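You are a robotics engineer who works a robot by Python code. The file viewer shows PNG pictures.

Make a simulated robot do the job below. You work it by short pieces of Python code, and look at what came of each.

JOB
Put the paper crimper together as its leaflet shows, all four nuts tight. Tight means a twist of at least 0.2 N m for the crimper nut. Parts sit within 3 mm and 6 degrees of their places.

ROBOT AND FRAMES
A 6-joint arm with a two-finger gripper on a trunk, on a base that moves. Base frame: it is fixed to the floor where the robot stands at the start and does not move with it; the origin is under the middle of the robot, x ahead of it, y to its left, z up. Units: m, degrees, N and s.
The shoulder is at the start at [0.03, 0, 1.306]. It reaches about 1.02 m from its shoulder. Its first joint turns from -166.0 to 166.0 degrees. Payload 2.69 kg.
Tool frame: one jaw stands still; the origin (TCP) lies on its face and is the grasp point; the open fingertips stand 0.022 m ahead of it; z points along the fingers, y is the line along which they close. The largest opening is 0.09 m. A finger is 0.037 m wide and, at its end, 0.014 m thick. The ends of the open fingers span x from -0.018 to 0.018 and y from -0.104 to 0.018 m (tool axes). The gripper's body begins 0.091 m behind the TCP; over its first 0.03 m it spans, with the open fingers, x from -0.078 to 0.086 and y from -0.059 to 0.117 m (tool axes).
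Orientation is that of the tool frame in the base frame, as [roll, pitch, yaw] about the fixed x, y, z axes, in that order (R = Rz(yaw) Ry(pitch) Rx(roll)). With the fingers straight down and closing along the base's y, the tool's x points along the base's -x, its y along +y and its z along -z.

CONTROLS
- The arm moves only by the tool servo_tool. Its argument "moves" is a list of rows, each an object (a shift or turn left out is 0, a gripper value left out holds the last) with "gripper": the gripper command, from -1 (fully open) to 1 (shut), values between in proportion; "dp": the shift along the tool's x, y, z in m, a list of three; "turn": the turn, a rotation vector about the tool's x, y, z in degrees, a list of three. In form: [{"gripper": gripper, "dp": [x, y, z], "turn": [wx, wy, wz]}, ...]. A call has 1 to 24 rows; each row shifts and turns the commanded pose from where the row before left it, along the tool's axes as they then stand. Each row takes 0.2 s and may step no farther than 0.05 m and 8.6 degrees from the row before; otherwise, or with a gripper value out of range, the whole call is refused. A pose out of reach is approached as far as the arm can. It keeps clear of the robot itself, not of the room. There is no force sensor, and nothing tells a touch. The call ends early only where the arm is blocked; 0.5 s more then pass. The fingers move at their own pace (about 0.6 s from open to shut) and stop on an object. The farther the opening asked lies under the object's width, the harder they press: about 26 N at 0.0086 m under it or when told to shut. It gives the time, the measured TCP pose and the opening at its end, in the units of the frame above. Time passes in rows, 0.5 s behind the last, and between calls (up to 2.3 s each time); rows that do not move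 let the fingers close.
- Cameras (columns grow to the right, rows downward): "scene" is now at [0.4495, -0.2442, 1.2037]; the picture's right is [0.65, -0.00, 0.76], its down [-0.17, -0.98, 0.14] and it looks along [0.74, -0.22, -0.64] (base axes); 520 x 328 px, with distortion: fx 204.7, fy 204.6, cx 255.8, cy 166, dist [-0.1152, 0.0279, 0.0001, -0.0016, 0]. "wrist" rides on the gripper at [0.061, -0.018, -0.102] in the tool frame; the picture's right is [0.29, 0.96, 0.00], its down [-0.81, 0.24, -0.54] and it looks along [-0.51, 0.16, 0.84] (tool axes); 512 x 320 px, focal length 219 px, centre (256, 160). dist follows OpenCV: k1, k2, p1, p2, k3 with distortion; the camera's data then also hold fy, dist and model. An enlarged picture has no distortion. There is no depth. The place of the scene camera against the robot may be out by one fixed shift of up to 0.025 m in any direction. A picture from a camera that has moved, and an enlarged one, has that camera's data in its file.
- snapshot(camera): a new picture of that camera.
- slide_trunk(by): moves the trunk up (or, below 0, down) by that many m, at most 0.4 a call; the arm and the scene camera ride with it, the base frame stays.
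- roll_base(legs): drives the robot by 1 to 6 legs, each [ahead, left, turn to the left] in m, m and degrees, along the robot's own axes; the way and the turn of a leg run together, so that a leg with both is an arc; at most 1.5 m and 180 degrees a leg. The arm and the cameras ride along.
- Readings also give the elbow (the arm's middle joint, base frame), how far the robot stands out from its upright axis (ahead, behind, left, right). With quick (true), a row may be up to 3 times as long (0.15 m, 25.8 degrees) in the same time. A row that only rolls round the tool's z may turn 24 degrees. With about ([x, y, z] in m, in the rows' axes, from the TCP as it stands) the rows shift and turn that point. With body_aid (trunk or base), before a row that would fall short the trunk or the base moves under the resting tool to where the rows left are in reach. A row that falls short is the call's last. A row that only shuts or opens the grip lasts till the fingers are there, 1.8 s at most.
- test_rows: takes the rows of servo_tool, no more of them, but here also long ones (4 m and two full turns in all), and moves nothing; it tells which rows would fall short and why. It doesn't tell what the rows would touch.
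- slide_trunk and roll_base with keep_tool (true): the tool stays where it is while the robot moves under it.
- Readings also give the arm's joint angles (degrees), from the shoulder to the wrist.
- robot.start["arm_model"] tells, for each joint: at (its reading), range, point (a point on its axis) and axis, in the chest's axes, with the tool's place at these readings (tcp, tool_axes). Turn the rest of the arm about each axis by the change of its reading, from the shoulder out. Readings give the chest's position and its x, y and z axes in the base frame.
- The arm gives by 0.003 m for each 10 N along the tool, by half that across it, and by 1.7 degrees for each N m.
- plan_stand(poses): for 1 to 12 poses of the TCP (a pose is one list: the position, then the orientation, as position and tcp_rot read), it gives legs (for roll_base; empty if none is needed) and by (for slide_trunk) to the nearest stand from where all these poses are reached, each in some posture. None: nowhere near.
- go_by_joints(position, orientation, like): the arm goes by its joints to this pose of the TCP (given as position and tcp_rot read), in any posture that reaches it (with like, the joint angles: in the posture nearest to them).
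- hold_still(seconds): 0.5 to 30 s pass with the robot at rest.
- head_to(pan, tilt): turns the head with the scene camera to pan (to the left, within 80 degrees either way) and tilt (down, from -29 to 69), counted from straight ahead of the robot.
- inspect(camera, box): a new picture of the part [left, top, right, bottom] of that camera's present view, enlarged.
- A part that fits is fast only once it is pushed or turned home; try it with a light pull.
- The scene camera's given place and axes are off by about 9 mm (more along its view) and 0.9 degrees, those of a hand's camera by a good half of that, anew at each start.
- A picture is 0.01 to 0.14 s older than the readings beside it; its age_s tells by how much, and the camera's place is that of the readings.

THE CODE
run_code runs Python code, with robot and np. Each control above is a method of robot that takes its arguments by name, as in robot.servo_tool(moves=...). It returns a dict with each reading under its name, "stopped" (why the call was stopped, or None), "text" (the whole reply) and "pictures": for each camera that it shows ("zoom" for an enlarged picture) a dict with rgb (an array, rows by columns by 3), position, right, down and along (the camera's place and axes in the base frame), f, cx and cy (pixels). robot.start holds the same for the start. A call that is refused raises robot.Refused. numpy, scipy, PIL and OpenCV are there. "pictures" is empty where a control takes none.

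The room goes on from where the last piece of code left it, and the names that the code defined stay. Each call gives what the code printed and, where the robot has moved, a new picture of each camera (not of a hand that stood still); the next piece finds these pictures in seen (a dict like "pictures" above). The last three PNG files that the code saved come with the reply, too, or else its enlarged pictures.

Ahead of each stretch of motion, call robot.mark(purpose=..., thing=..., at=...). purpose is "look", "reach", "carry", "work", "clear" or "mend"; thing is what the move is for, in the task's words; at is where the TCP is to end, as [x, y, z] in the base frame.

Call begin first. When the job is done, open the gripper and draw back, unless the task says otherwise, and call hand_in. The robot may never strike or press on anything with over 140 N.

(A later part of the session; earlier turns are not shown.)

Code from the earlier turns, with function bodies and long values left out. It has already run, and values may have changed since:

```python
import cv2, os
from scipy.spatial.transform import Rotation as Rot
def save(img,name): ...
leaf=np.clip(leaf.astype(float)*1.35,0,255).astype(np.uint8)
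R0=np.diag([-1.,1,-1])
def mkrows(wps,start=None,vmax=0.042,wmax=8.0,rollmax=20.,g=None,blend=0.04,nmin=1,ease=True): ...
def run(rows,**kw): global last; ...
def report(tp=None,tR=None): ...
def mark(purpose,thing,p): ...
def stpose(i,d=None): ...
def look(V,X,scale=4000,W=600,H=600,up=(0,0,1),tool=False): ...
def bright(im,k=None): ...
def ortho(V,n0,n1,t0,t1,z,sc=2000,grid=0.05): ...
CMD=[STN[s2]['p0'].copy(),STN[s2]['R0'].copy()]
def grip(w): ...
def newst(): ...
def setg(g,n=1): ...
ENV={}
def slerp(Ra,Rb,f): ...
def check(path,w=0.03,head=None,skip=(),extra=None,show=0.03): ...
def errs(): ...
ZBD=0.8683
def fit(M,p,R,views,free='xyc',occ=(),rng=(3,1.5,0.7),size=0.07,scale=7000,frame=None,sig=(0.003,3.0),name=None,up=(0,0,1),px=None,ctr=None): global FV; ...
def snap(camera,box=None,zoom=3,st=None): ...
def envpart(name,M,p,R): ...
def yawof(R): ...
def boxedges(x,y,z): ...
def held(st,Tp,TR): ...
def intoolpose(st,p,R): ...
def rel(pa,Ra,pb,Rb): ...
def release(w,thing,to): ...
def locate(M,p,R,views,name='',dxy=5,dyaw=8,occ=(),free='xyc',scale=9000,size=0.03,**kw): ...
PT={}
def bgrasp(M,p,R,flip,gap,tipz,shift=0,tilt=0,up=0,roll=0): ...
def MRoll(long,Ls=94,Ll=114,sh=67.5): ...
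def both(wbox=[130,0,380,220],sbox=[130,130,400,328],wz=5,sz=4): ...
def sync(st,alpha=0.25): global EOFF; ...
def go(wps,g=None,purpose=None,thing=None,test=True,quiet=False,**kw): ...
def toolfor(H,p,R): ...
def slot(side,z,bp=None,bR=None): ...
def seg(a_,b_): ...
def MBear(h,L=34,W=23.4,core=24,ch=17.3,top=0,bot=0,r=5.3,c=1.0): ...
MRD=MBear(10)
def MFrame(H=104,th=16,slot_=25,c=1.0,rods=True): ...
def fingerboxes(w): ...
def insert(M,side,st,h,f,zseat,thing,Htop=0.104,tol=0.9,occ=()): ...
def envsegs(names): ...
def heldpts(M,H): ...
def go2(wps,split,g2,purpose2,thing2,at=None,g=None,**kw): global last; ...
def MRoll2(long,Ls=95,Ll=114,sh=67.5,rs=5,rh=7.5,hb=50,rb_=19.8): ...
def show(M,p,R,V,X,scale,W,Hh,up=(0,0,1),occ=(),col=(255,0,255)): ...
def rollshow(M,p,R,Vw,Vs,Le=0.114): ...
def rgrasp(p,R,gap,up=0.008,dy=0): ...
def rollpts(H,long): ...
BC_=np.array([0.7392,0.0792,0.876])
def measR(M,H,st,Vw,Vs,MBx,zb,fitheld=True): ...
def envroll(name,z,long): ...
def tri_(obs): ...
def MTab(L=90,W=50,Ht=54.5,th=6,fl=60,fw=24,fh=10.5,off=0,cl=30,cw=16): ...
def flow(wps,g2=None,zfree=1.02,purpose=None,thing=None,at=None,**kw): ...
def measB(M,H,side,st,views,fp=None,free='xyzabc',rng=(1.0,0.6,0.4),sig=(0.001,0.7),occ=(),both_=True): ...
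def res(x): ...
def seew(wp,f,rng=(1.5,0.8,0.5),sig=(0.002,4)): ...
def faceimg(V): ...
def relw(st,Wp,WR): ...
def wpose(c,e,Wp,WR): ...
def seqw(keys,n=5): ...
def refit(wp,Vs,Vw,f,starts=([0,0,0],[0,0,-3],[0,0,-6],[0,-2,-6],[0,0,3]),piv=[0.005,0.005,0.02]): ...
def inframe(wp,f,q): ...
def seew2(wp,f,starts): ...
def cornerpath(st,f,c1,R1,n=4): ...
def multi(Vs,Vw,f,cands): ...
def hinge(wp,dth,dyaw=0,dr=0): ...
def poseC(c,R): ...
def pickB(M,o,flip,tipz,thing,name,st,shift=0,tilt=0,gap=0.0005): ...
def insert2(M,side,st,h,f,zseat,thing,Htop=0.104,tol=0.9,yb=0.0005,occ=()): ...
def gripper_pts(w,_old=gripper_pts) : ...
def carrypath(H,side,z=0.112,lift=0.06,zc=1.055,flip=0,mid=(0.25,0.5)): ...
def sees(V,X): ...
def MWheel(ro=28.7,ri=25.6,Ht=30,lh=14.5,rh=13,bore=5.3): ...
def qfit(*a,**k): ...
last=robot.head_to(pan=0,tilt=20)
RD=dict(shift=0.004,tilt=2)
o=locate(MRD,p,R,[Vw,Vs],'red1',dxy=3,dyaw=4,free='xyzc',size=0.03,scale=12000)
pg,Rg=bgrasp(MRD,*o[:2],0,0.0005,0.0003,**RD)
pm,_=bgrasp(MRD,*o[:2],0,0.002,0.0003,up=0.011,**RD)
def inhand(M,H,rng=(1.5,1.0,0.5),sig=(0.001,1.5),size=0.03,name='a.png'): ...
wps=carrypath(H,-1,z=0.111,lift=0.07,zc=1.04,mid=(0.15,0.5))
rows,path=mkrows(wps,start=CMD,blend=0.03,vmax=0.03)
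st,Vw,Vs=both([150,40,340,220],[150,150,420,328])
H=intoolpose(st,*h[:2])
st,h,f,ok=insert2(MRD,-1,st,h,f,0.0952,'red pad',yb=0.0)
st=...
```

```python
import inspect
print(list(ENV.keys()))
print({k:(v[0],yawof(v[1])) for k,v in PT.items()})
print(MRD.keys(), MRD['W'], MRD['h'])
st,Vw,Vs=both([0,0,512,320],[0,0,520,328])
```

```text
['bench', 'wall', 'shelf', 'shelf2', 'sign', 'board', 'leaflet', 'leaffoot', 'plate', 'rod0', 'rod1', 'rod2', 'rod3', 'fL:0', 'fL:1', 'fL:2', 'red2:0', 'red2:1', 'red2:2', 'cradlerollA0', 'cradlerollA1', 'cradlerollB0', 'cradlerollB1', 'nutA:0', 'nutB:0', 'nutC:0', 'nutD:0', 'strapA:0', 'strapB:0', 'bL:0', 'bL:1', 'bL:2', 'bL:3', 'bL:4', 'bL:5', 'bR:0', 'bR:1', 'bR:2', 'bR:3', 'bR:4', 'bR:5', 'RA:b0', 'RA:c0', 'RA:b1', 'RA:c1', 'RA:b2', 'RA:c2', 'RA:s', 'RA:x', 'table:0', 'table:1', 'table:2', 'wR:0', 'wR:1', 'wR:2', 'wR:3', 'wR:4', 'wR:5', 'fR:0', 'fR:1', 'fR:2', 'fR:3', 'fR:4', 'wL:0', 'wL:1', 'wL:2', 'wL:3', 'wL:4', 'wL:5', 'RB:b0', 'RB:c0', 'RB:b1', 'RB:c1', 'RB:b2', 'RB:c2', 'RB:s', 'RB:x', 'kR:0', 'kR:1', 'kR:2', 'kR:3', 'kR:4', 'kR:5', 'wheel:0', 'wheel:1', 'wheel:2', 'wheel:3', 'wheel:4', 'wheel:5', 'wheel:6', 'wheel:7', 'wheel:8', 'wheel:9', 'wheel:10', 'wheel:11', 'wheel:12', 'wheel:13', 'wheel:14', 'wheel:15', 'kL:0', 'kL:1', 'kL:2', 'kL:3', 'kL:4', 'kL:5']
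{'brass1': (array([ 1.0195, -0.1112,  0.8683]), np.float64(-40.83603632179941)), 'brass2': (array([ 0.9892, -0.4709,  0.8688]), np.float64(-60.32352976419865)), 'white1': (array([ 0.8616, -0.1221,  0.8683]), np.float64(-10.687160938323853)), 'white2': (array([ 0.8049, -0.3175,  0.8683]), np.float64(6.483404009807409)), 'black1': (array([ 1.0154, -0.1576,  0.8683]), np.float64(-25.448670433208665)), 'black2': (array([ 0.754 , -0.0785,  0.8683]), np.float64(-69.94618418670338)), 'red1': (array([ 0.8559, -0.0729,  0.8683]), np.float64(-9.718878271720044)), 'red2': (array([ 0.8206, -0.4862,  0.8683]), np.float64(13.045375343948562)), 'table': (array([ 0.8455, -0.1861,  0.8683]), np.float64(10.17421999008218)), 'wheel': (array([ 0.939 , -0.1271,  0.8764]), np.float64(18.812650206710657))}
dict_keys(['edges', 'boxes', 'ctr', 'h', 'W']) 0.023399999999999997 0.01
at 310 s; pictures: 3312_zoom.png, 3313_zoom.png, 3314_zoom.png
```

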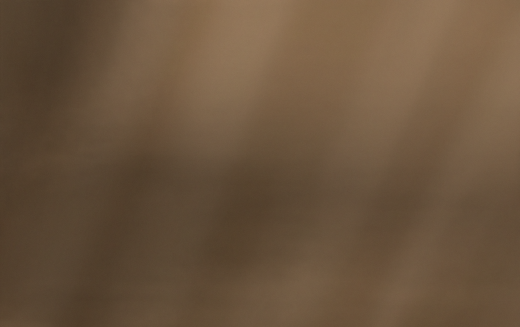

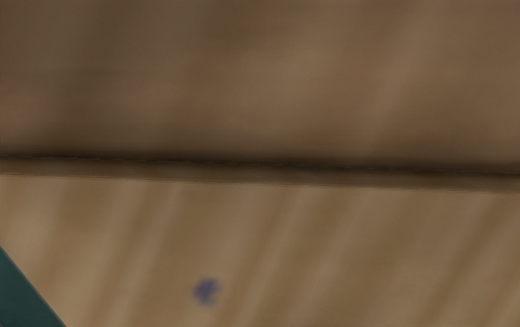

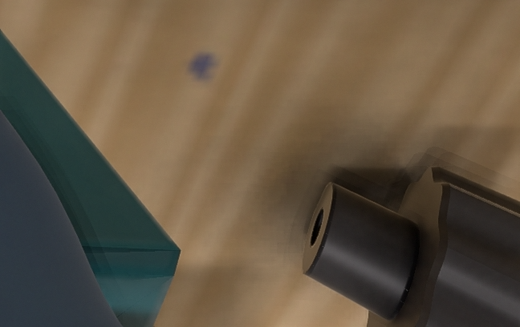

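```python
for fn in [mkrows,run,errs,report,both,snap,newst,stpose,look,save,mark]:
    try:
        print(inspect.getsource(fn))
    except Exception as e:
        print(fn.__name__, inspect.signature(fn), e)
print(type(leaf), getattr(leaf,'shape',None))
save(leaf if isinstance(leaf,np.ndarray) else leaf['rgb'],'leaf.png')
save(np.hstack([bright(look(Vw,np.array([0.7392,0.0,0.98]),8000,800,800)['rgb']),bright(look(Vs,np.array([0.7392,0.0,0.98]),8000,800,800)['rgb'])]),'a.png')
```

```text
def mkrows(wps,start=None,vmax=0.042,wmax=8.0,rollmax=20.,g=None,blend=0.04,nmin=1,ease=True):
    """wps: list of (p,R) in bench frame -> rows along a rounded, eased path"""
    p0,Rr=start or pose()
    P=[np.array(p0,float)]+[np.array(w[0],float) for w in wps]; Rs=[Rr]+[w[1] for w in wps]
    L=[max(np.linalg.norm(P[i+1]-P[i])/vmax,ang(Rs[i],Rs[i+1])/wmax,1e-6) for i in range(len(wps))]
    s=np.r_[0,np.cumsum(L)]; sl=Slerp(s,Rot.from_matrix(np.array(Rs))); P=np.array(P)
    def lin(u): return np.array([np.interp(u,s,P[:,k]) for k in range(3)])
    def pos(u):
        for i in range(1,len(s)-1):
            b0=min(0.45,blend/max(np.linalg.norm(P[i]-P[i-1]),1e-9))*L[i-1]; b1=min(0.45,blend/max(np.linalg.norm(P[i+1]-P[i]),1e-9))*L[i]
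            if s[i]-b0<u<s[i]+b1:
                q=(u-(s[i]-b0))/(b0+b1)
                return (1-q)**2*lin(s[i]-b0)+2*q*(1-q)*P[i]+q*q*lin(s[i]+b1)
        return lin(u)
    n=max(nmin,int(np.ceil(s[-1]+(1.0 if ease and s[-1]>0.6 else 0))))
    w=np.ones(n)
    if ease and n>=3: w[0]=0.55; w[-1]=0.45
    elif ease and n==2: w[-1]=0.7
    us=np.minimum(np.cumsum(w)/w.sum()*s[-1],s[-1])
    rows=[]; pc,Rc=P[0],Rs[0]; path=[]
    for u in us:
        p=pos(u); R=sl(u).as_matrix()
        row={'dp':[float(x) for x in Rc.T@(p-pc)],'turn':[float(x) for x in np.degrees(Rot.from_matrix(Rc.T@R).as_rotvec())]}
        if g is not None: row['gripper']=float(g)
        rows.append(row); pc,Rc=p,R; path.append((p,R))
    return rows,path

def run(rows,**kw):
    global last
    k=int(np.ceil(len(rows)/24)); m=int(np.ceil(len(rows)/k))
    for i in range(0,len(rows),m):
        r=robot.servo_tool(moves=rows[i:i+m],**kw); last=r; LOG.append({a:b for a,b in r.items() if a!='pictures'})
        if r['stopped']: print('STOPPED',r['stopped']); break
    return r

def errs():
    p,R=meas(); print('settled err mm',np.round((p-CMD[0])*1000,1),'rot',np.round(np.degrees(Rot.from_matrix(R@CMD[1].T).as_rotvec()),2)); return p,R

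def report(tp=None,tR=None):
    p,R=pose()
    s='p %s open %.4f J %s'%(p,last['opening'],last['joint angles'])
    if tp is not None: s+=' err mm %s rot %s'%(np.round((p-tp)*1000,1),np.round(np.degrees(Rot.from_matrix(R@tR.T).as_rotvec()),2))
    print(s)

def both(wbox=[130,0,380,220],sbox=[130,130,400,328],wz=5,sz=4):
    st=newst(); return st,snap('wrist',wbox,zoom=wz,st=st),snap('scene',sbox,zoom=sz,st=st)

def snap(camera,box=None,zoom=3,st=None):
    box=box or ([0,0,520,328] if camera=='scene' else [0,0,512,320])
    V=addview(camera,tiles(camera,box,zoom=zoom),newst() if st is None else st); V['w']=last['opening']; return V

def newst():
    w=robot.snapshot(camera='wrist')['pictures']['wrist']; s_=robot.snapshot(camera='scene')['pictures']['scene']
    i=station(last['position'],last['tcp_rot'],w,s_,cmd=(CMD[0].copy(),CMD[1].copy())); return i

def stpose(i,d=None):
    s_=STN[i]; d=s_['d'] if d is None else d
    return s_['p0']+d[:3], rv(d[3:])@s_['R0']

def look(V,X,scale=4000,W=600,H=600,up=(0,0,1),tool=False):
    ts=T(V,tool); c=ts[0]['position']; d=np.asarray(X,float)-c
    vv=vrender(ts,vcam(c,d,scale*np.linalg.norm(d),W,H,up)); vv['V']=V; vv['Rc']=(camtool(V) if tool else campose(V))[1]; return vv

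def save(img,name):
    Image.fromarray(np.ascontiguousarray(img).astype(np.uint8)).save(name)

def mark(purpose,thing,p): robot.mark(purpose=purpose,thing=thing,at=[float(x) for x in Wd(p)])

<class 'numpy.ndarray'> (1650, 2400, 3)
at 310 s; pictures: a.png
```

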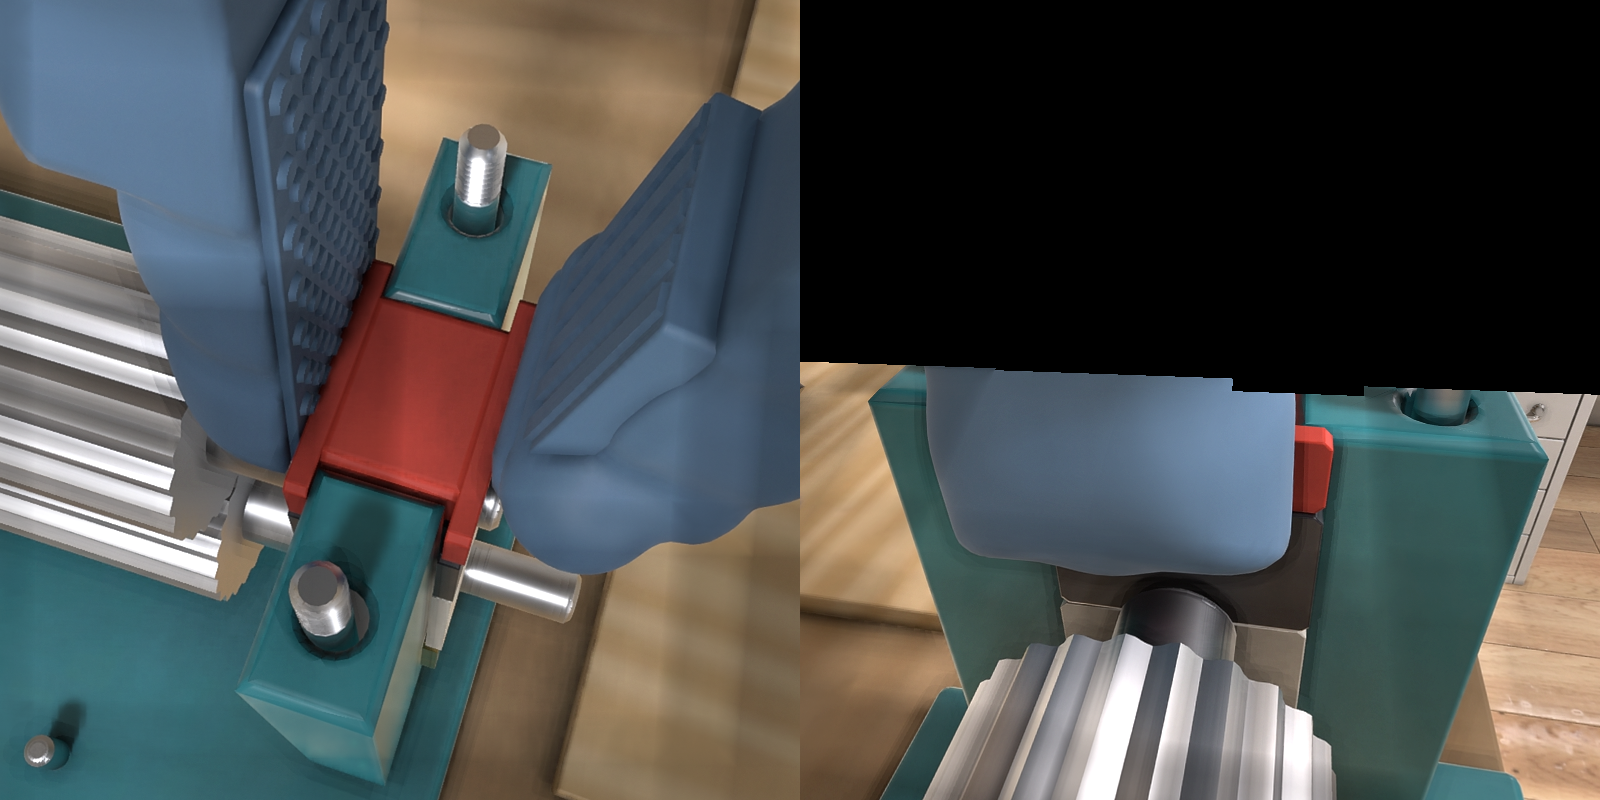

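```python
save(cv2.resize(leaf,None,fx=0.8,fy=0.8,interpolation=cv2.INTER_AREA),'leaf.png')
envpart('rR',MRD,*slot(-1,0.0955,BC_))
o=PT['red2'][:2]
pg,Rg=bgrasp(MRD,*o,0,0.003,0.0); pre=pg+[0,0,0.026]
c=CMD[0]
wps=[(c+[0,0.002,0.004],CMD[1]),(c+[0,0.002,0.055],CMD[1]),(np.array([0.77,-0.12,1.05]),slerp(CMD[1],Rg,0.3)),(np.r_[pre[:2]+[-0.005,0.03],0.98],Rg),(pre,Rg)]
rows,path=mkrows(wps,start=(CMD[0],CMD[1]))
print(len(rows),pre); check(path,0.03)
print(last['head pan, tilt'])
```

```text
16 [ 0.8171 -0.4712  0.9163]
J range [ -6.  -4.  86.  -0.  59. -58.] [ 47.  34. 123.   2.  68.   6.]
[(('fix', 'rR:3'), 7, 0), (('fix', 'rR:2'), 8, 0), (('fix', 'rR:5'), 8, 0), (('fix', 'rR:4'), 9, 0), (('fix', 'fR:2'), 11, 0), (('mov', 'rR:1'), 11, 0), (('fix', 'fR:1'), 11, 0), (('mov', 'rR:0'), 12, 0), (('fix', 'rod1'), 12, 0), (('fix', 'fR:4'), 12, 0), (('fix', 'fR:3'), 12, 0), (('mov', 'rR:5'), 12, 0), (('mov', 'rR:4'), 13, 0), (('mov', 'fR:2'), 15, 0), (('mov', 'fR:1'), 15, 0), (('mov', 'rod1'), 16, 0), (('fix', 'red2:1'), 16, 15), (('fix', 'red2:2'), 17, 15), (('mov', 'fR:3'), 17, 0), (('mov', 'fR:4'), 17, 0), (('fix', 'rod0'), 18, 0), (('fix', 'kR:3'), 18, 0), (('mov', 'red2:0'), 18, 15), (('fix', 'kR:5'), 19, 0), (('fix', 'kR:2'), 19, 0), (('mov', 'red2:2'), 19, 15), (('fix', 'kR:4'), 20, 0), (('mov', 'kR:1'), 20, 0), (('mov', 'kR:0'), 21, 0), (('fix', 'RB:b2'), 21, 0), (('fix', 'RB:c1'), 21, 0), (('mov', 'kR:5'), 21, 0), (('mov', 'kR:4'), 22, 0), (('fix', 'RB:c2'), 23, 0), (('fix', 'RB:c0'), 23, 0), (('mov', 'rod0'), 23, 0), (('fix', 'rR:1'), 24, 0), (('fix', 'RB:b1'), 24, 0), (('fix', 'rR:0'), 24, 0), (('fix', 'strapB:0'), 25, 15), (('mov', 'board'), 26, 15), (('fix', 'board'), 26, 15), (('mov', 'rR:3'), 28, 0), (('mov', 'rR:2'), 28, 0), (('fix', 'kR:1'), 29, 0), (('fix', 'red2:0'),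 29, 15), (('fix', 'RB:b0'), 29, 0), (('fix', 'RB:s'), 29, 0), (('fix', 'kR:0'), 29, 0)]
[0.0, 20.1]
at 310 s; pictures: leaf.png
```

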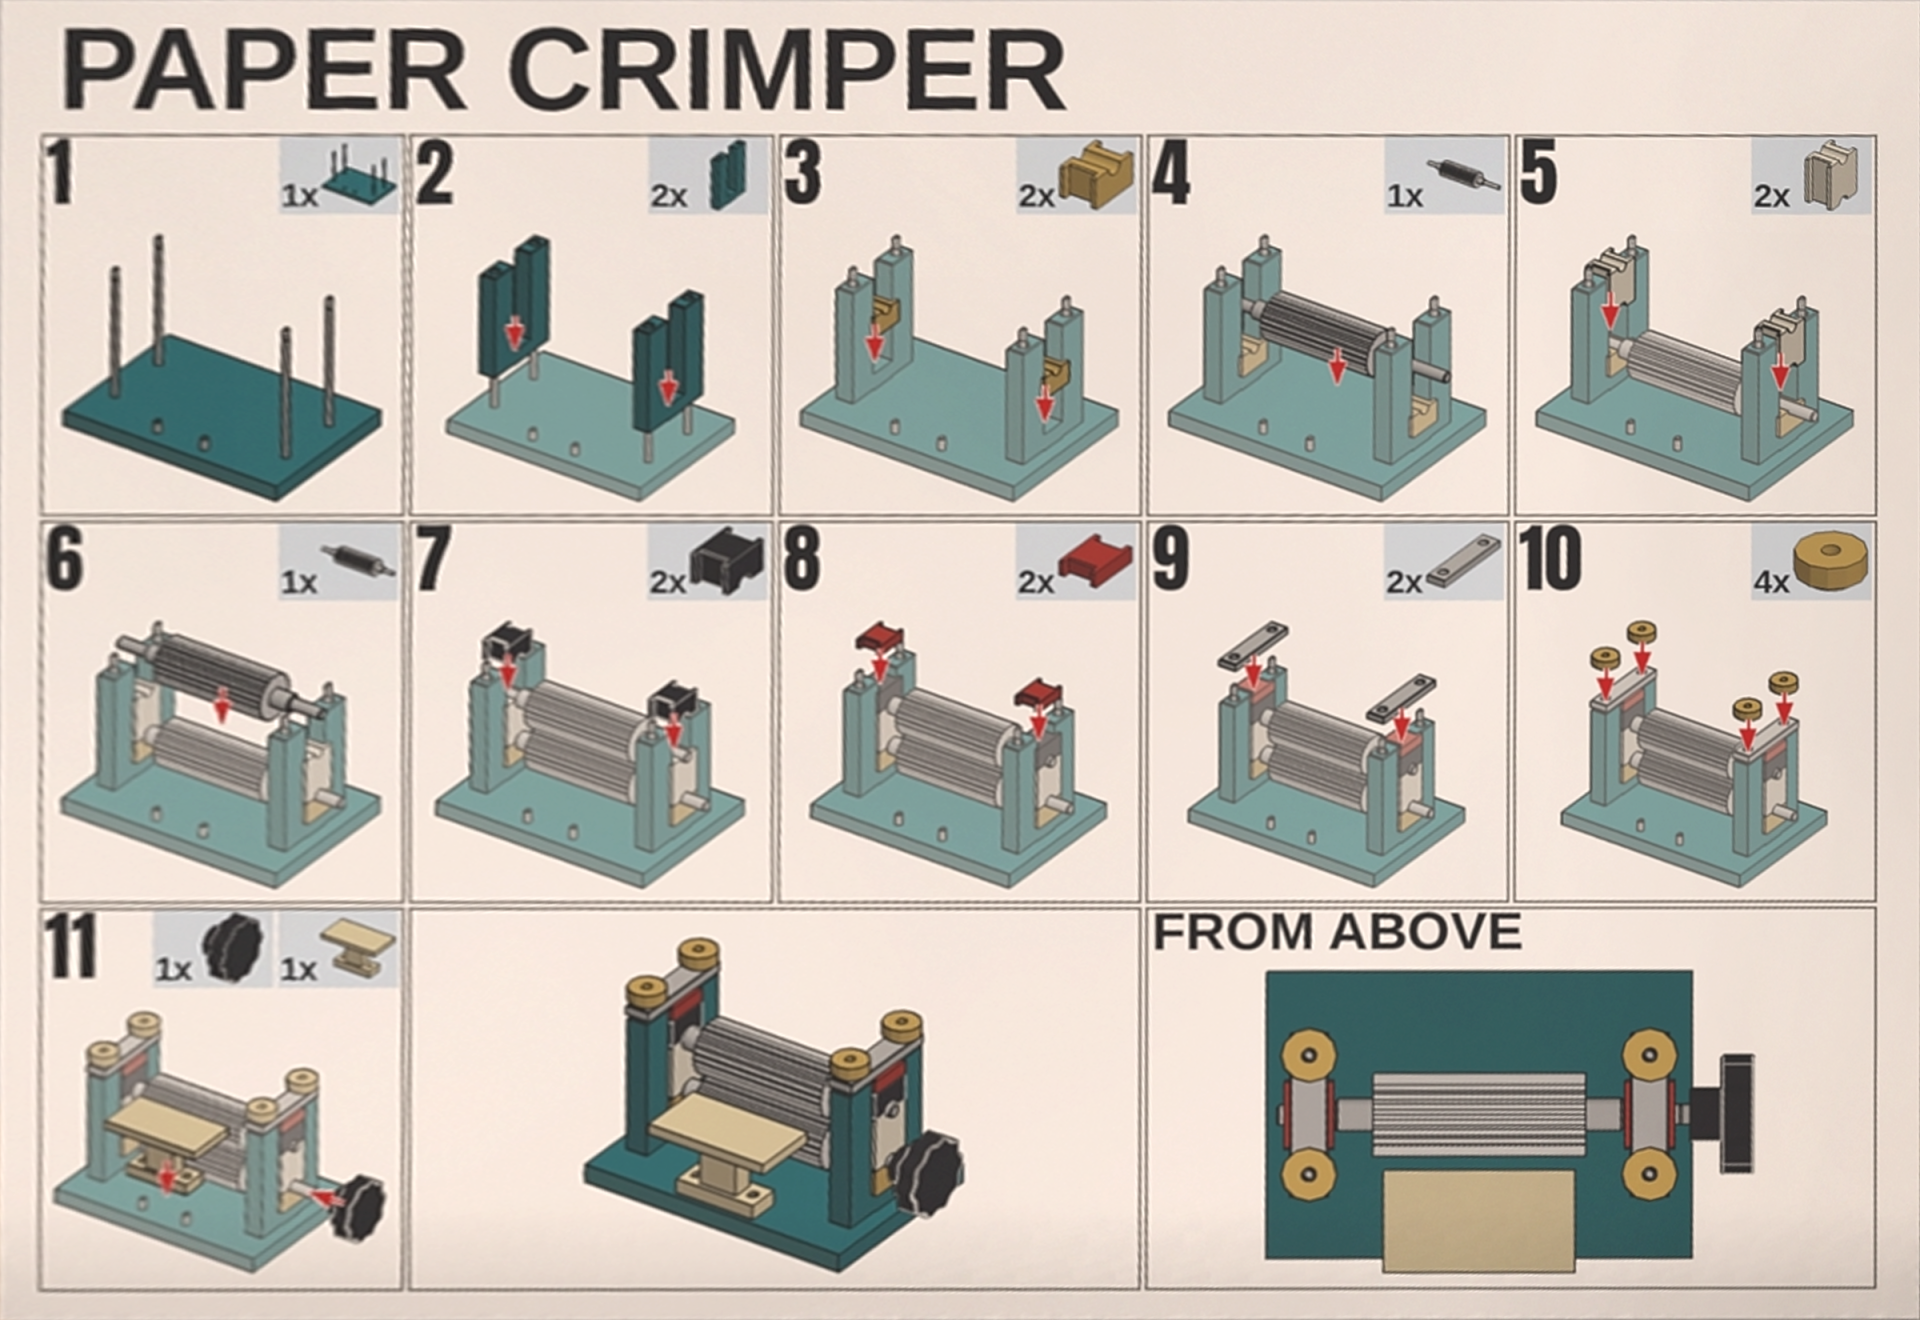

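```python
release(0.030,'red pad',c+[0,0.002,0.055])
flow(wps,purpose='reach',thing='second red pad',at=pg)
errs()
st,Vw,Vs=both([130,20,380,240],[130,130,440,328])
o=locate(MRD,*PT['red2'][:2],[Vw,Vs],'red2',scale=12000); save(o[2],'a.png'); print(o[0],yawof(o[1]))
```

```text
p [0.7459 0.01   0.9939] open 0.0303 J [-6.1, -1.3, 0.0, 124.7, 2.1, 59.1, 5.8] err mm [ 0.5 -0.4  0.5] rot [ 0.04 -0.27  0.18]
p [ 0.8176 -0.4704  0.9157] open 0.0303 J [46.9, 33.6, 0.0, 87.5, 0.0, 59.1, -58.6] err mm [ 0.5  0.8 -0.6] rot [0.34 0.29 0.25]
settled err mm [ 0.2 -0.2 -0.7] rot [0.1  0.17 0.26]
fit red2 (coarse [2. 2.], yaw 13.0) p [ 0.8227 -0.4844  0.8683] d mm [ 0.1  -0.22  0.  ] deg [ 0.  0. -0.] n [143, 45] inl 0.95
[ 0.8227 -0.4844  0.8683] 13.044472043073846
at 315 s; pictures: scene, wrist, a.png
```

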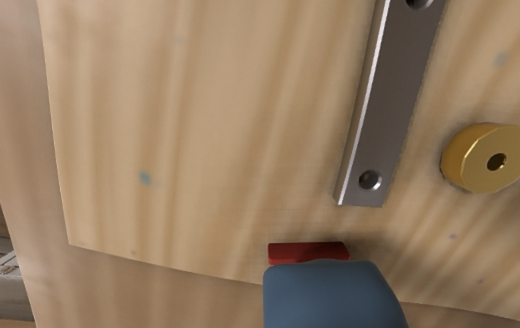

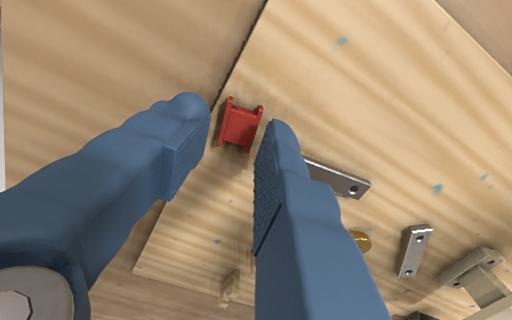

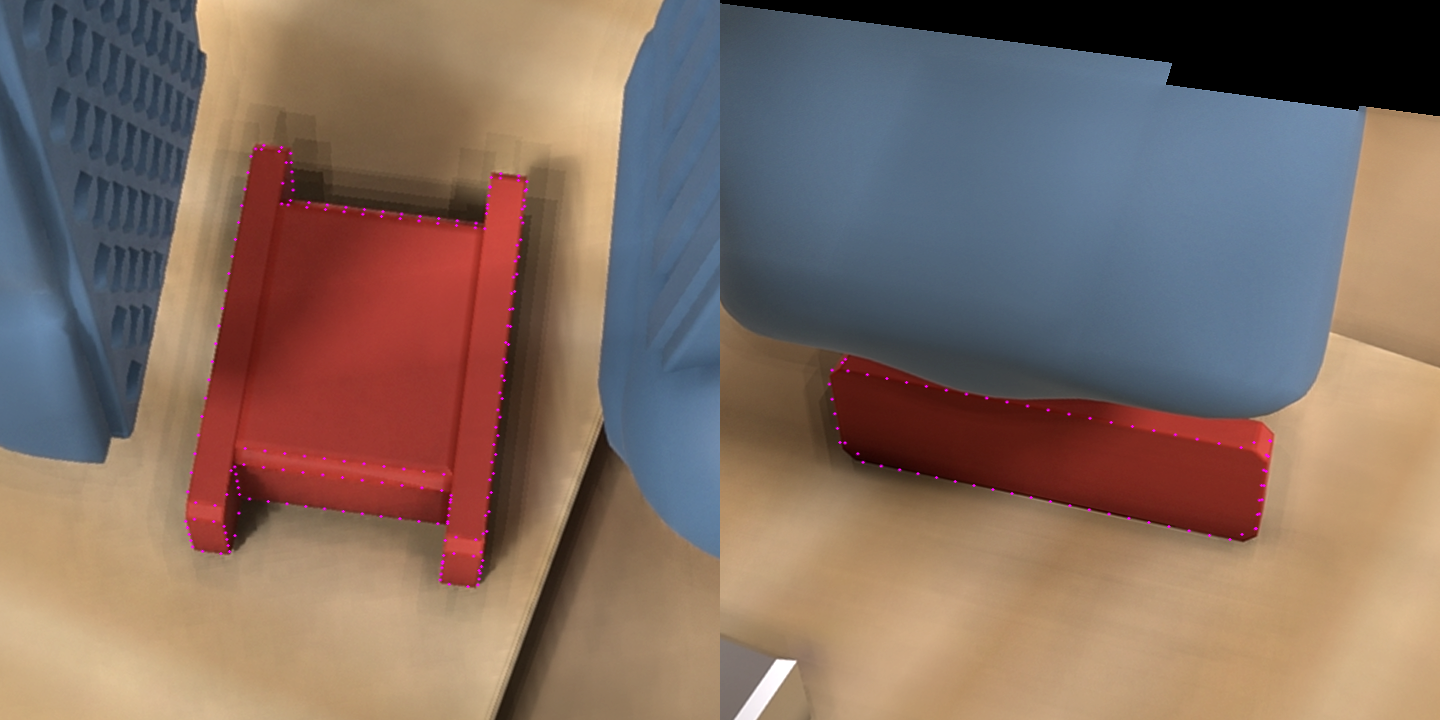

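```python
Vs_sB=snap('scene',[300,0,520,240],zoom=5,st=st); Vw_sB=snap('wrist',[290,140,512,320],zoom=5,st=st)
o2=o
pg,Rg=bgrasp(MRD,*o[:2],0,0.0005,0.0003); pm,_=bgrasp(MRD,*o[:2],0,0.002,0.0003,up=0.012)
sync(st); mark('reach','second red pad',pg)
go([(pm,Rg),(pg,Rg)],vmax=0.012,blend=0.004); errs()
st,Vw,Vs=both([150,40,340,220],[150,150,420,328])
o3=fit(MRD,*o[:2],[Vw,Vs],'xyzc',scale=12000,size=0.03,rng=(1.5,1.0,0.5)); save(o3[2],'a.png'); print(intoolpose(st,*o3[:2]))
```

```text
p [ 0.8211 -0.4719  0.8906] open 0.0303 J [46.8, 35.5, 0.0, 88.2, 0.6, 56.4, -58.3] err mm [ 1.3 -0.1  0. ] rot [ 0.53 -0.08 -0.14]
settled err mm [ 1.7  0.  -0. ] rot [ 0.48 -0.26 -0.31]
fit  p [ 0.8223 -0.4846  0.8684] d mm [-0.39 -0.18  0.1 ] deg [0.   0.   0.01] n [147, 11] inl 0.97
(array([ 0.0021, -0.0128,  0.0221]), array([[-1.    ,  0.0056, -0.0063],
       [ 0.0055,  1.    ,  0.0072],
       [ 0.0063,  0.0072, -1.    ]]))
at 316 s; pictures: scene, wrist, a.png
```

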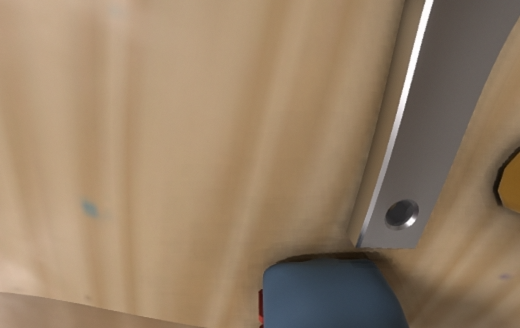

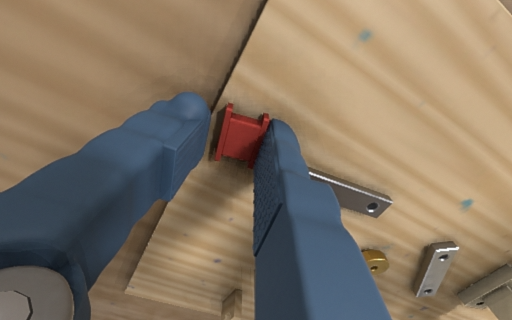

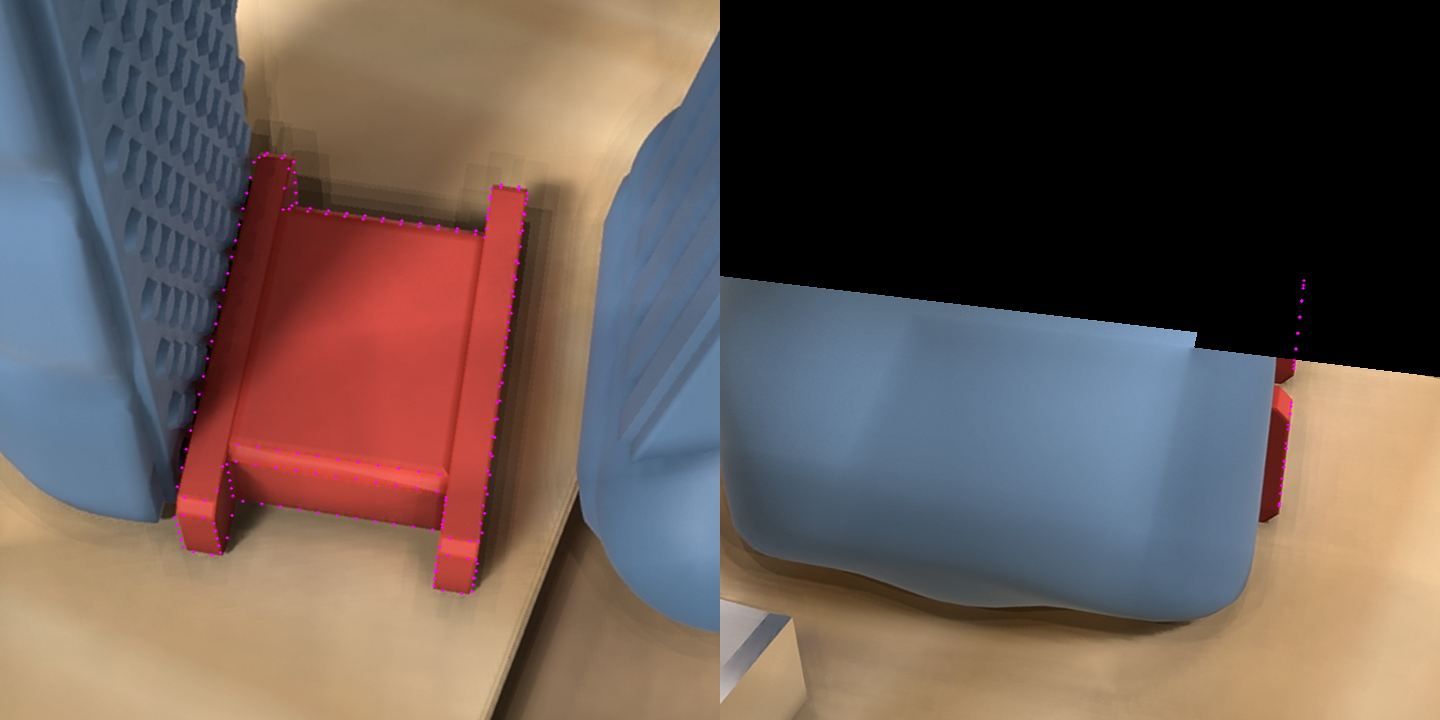

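```python
Vs_sB2=snap('scene',[320,0,520,270],zoom=4,st=st)
H=intoolpose(st,*o3[:2]); H=(np.array([H[0][0],-0.0121,H[0][2]]),H[1])
setg(grip(0.019))
st,H=inhand(MRD,H); envpart('red2',None,0,0)
sync(st)
wps=carrypath(H,+1,z=0.111,lift=0.07,zc=1.04)
rows,path=mkrows(wps,start=(CMD[0],CMD[1]),vmax=0.03); print(len(rows),wps); check(path,0.022,extra=heldpts(MRD,H),show=0.02)
```

```text
p [ 0.8211 -0.4721  0.8905] open 0.0222 J [46.8, 35.6, 0.0, 88.0, 0.5, 56.5, -58.3] err mm [ 1.3 -0.3 -0.1] rot [ 0.51  0.01 -0.14]
fit held p [ 0.8223 -0.4841  0.8688] d mm [-0.13 -0.05 -0.47] deg [ 0.65  0.12 -0.03] n [120, 14] inl 0.94
in hand [ 0.002  -0.0121  0.0216] [-0.3524 -0.4748  1.0603] 0.0222
27 [(array([ 0.8215, -0.472 ,  0.9605]), array([[-0.9754, -0.2204,  0.0034],
       [-0.2204,  0.9754,  0.0086],
       [-0.0052,  0.0076, -1.    ]])), (array([ 0.8014, -0.3113,  1.04  ]), array([[-0.994 , -0.109 ,  0.0056],
       [-0.1089,  0.994 ,  0.0137],
       [-0.0071,  0.013 , -0.9999]])), (array([0.7417, 0.165 , 1.04  ]), array([[-1.    ,  0.0039,  0.0084],
       [ 0.0041,  0.9998,  0.0185],
       [-0.0083,  0.0185, -0.9998]])), (array([0.7409, 0.1709, 1.0088]), array([[-1.    ,  0.0039,  0.0084],
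       [ 0.0041,  0.9998,  0.0185],
       [-0.0083,  0.0185, -0.9998]]))]
J range [-30.  -3.  85.   1.  58. -58.] [ 47.  35. 120.   1.  67.  31.]
[(('held', 'fL:0'), 8, 26), (('held', 'fL:1'), 8, 26), (('fix', 'fL:0'), 9, 26), (('fix', 'fL:1'), 9, 26), (('held', 'rod3'), 10, 26), (('held', 'rod2'), 11, 26), (('fix', 'rod3'), 11, 25), (('mov', 'fL:1'), 12, 26), (('mov', 'fL:0'), 12, 26), (('mov', 'rod3'), 13, 26), (('fix', 'rod2'), 15, 26), (('mov', 'rod2'), 16, 26), (('fix', 'kL:3'), 16, 26), (('fix', 'board'), 16, 0), (('fix', 'kL:5'), 16, 26), (('held', 'board'), 16, 0), (('held', 'kL:1'), 17, 26), (('held', 'kL:3'), 17, 26), (('held', 'kL:5'), 17, 26), (('fix', 'kL:2'), 17, 26), (('fix', 'kL:4'), 17, 26), (('mov', 'board'), 17, 0), (('held', 'kL:0'), 18, 26), (('held', 'kL:2'), 18, 26), (('held', 'kL:4'), 18, 26), (('mov', 'kL:1'), 18, 26), (('mov', 'kL:5'), 18, 26), (('mov', 'RB:c1'), 18, 26), (('mov', 'RB:b2'), 18, 26), (('mov', 'kL:0'), 19, 26), (('fix', 'strapB:0'), 19, 0), (('mov', 'kL:4'), 19, 26)]
at 317 s; pictures: scene, wrist, a.png
```

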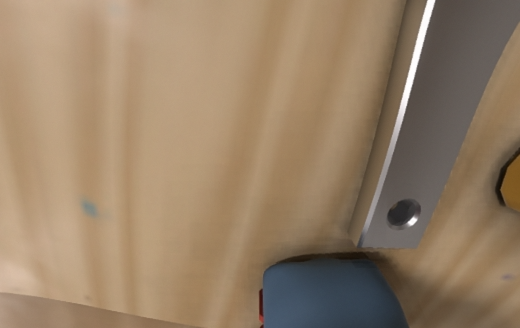

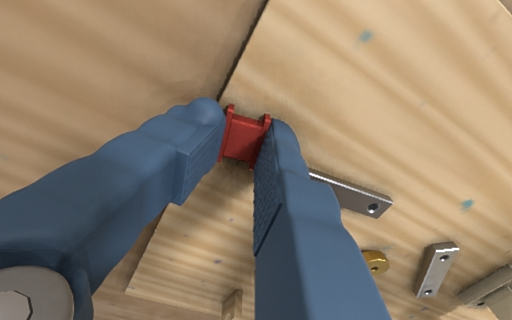

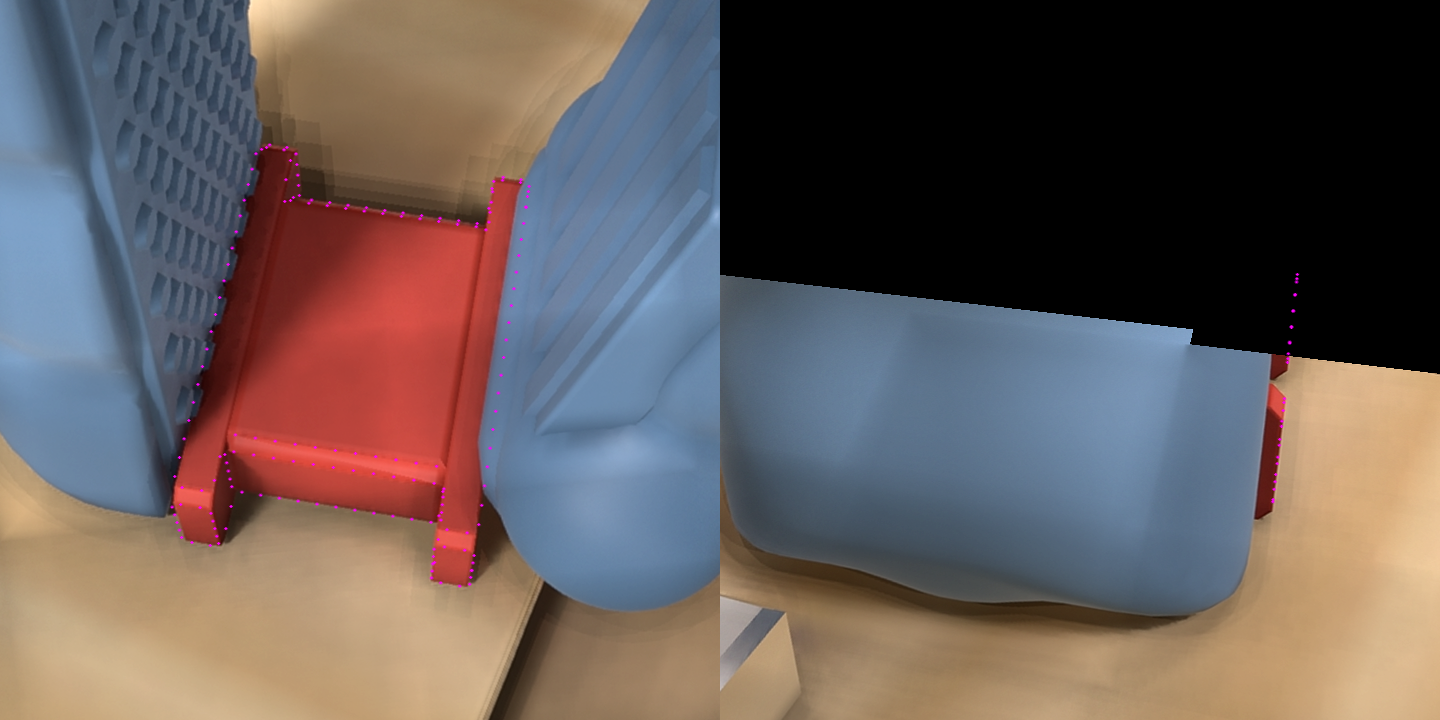

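```python
go(wps,purpose='carry',thing='second red pad',vmax=0.033); errs()
st,Vw,Vs=both([150,40,340,220],[150,150,420,328]); h,f=measB(MRD,H,+1,st,[Vw,Vs])
```

```text
p [0.7395 0.1712 1.01  ] open 0.0222 J [-30.1, 2.7, 0.0, 117.4, 0.7, 59.2, 31.2] err mm [-1.4  0.3  1.2] rot [-0.26  0.38  0.33]
settled err mm [-1.7  0.2  0.8] rot [-0.28  0.35  0.17]
fit held p [0.7376 0.1592 0.9873] d mm [-0.35 -0.02  0.55] deg [-0.14 -0.34  0.12] n [90] inl 0.97
fit frame p [0.7393 0.1595 0.8769] d mm [0.31 0.33 0.94] deg [0.   0.   0.59] n [170, 105] inl 0.90
part rel. to frame (array([ -1.72,  -0.27, 110.36]), array([-0.14,  0.02, -0.55]))
at 324 s; pictures: scene, wrist, fit.png
```

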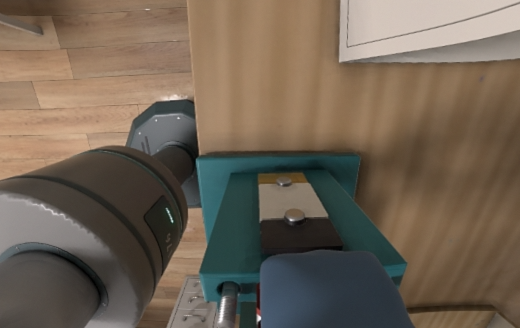

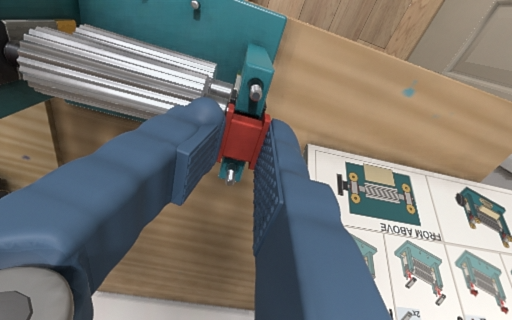

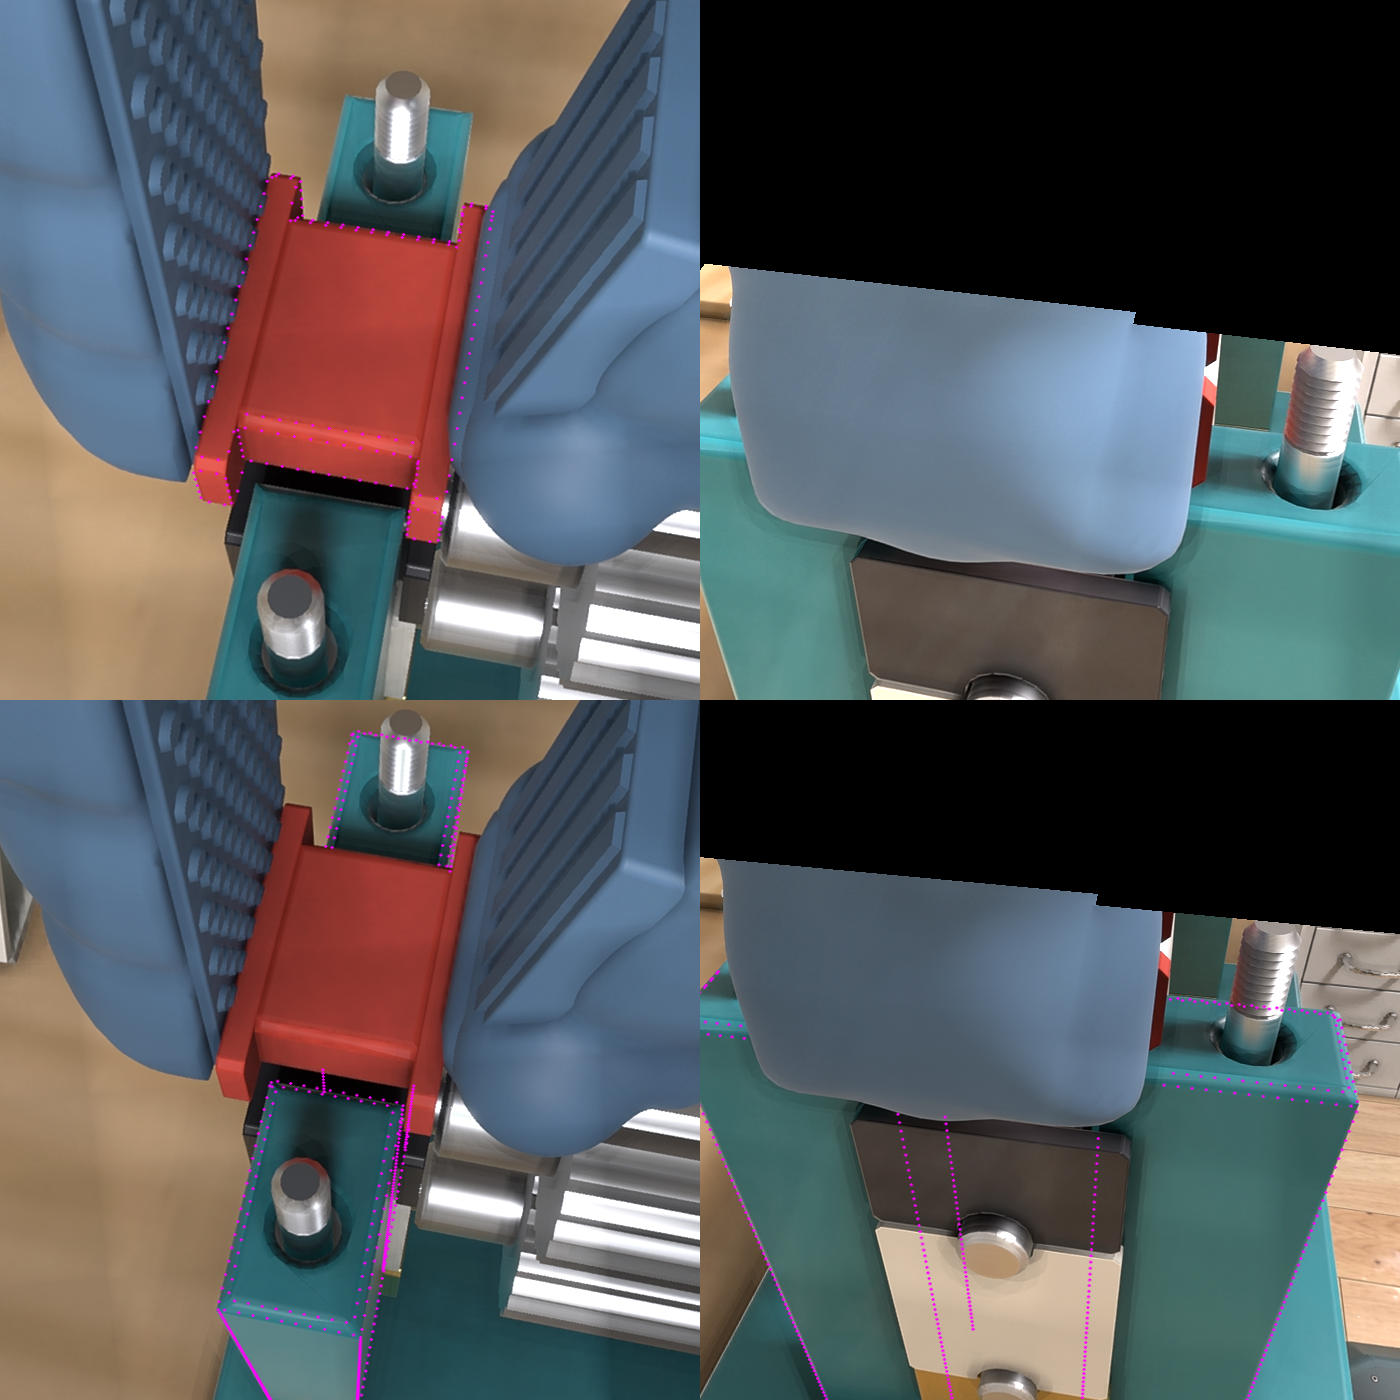

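```python
VL_w,VL_s=Vw,Vs
st,h,f,ok=insert2(MRD,+1,st,h,f,0.0952,'second red pad',yb=0); print(ok)
st,Vw,Vs=both([150,40,340,220],[150,150,420,328]); h,f=measB(MRD,H,+1,st,[Vw,Vs],fp=f[:2])
```

```text
p [0.7416 0.1701 1.0053] open 0.0222 J [-29.9, 3.2, 0.0, 117.6, 0.7, 58.6, 31.0] err mm [ 0.7 -1.2  0. ] rot [-0.12  0.04 -0.38]
fit held p [0.74   0.158  0.9826] d mm [-0.02 -0.02  0.03] deg [ 0.01 -0.05  0.03] n [96] inl 0.96
fit frame p [0.7398 0.1589 0.8764] d mm [ 0.43 -0.64 -0.57] deg [0.   0.   0.36] n [187, 168] inl 0.90
part rel. to frame (array([  0.24,  -0.94, 106.22]), array([-0.28,  0.04, -0.77]))
p [0.7404 0.1722 0.9931] open 0.0222 J [-30.0, 3.7, 0.0, 118.9, 0.9, 56.2, 30.5] err mm [-0.9  1.4 -0.3] rot [ 0.27 -0.51  0.09]
settled err mm [-1.   1.6 -0.6] rot [ 0.19 -0.37  0.1 ]
True
fit held p [0.7393 0.1607 0.97  ] d mm [-0.69  0.08  0.95] deg [-0.58 -1.16  0.18] n [95] inl 0.97
fit frame p [0.7384 0.1595 0.8761] d mm [-1.37  0.63 -0.24] deg [0.   0.   0.68] n [169, 85] inl 0.87
part rel. to frame (array([ 0.92,  1.13, 93.88]), array([ 0.63, -1.15, -0.98]))
at 326 s; pictures: scene, wrist, fit.png
```

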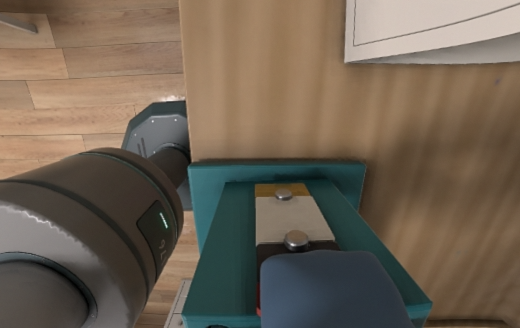

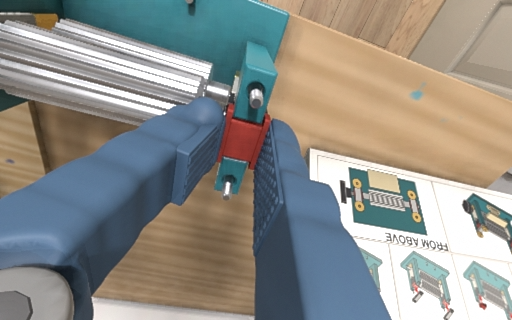

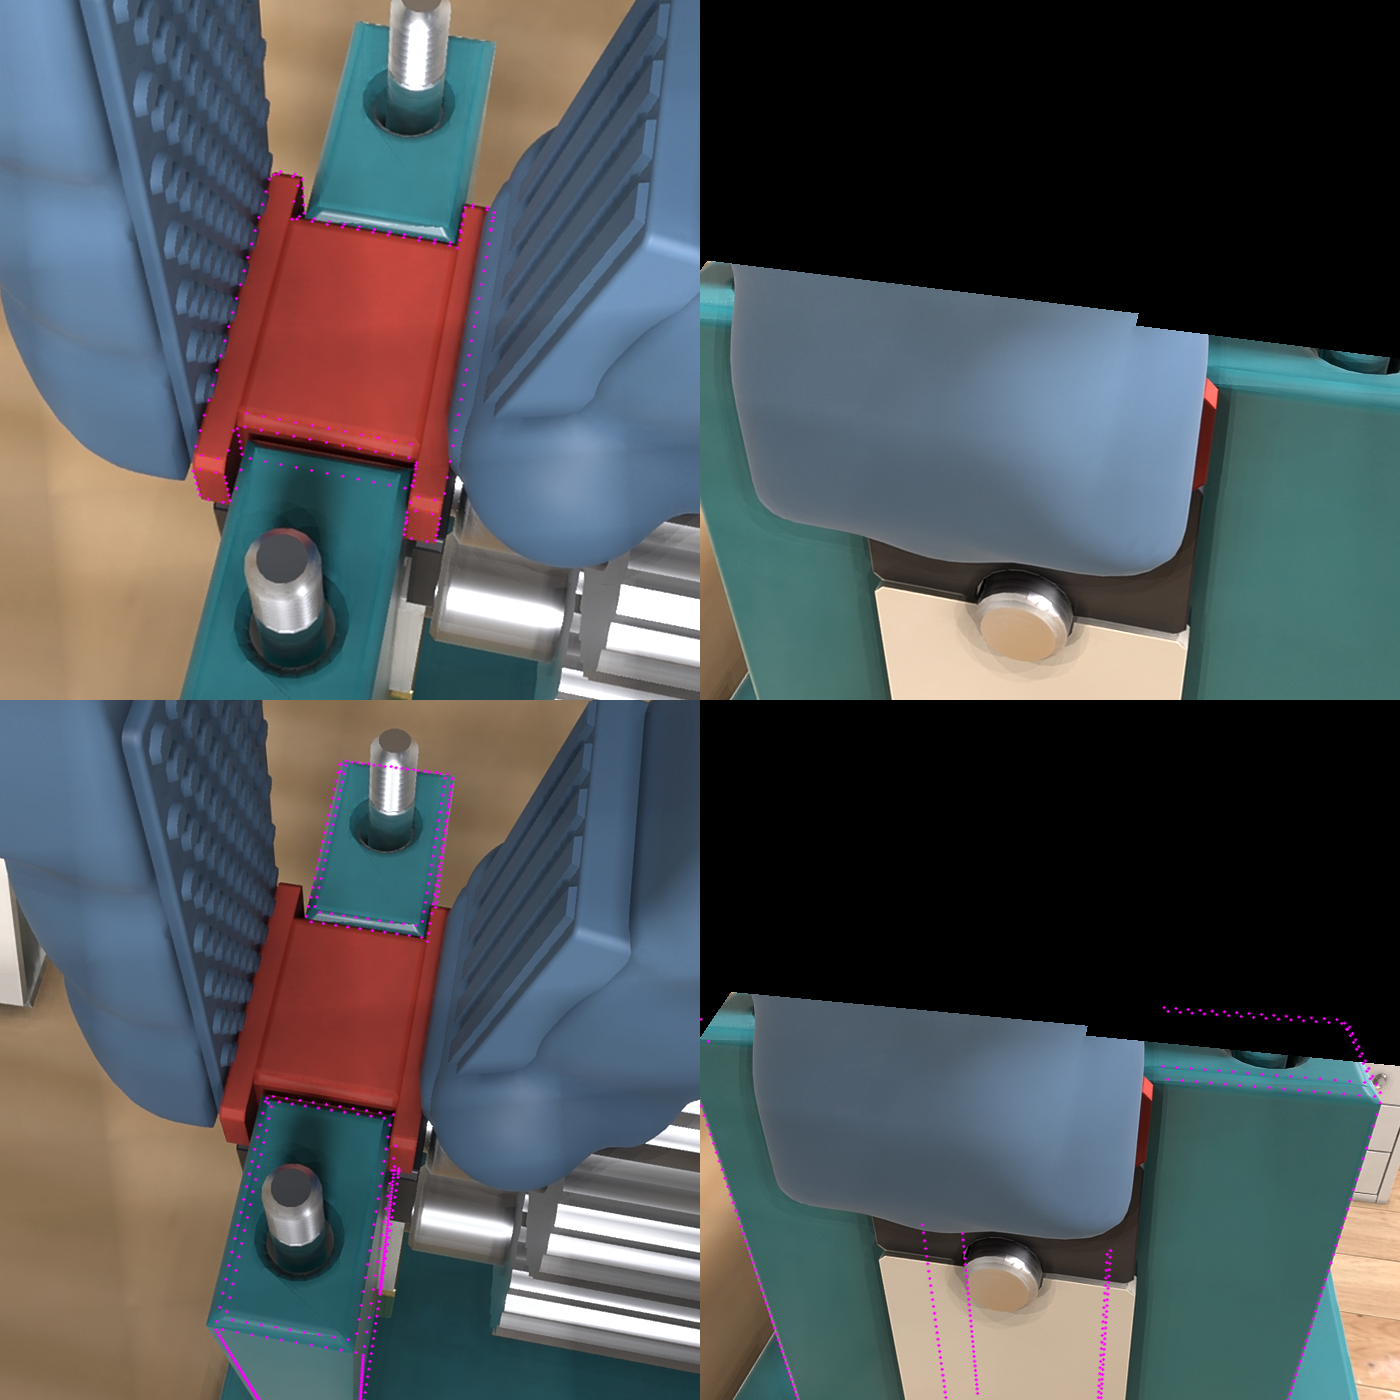

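```python
VL2_w,VL2_s=Vw,Vs
a=ortho(Vs_sB,0.80,0.90,-0.46,-0.36,ZBD+0.006,sc=9000,grid=0.01); b=ortho(Vw_sB,0.80,0.90,-0.46,-0.36,ZBD+0.006,sc=9000,grid=0.01)
save(np.hstack([a,b]),'a.png')
```

```text
at 326 s; pictures: a.png
```

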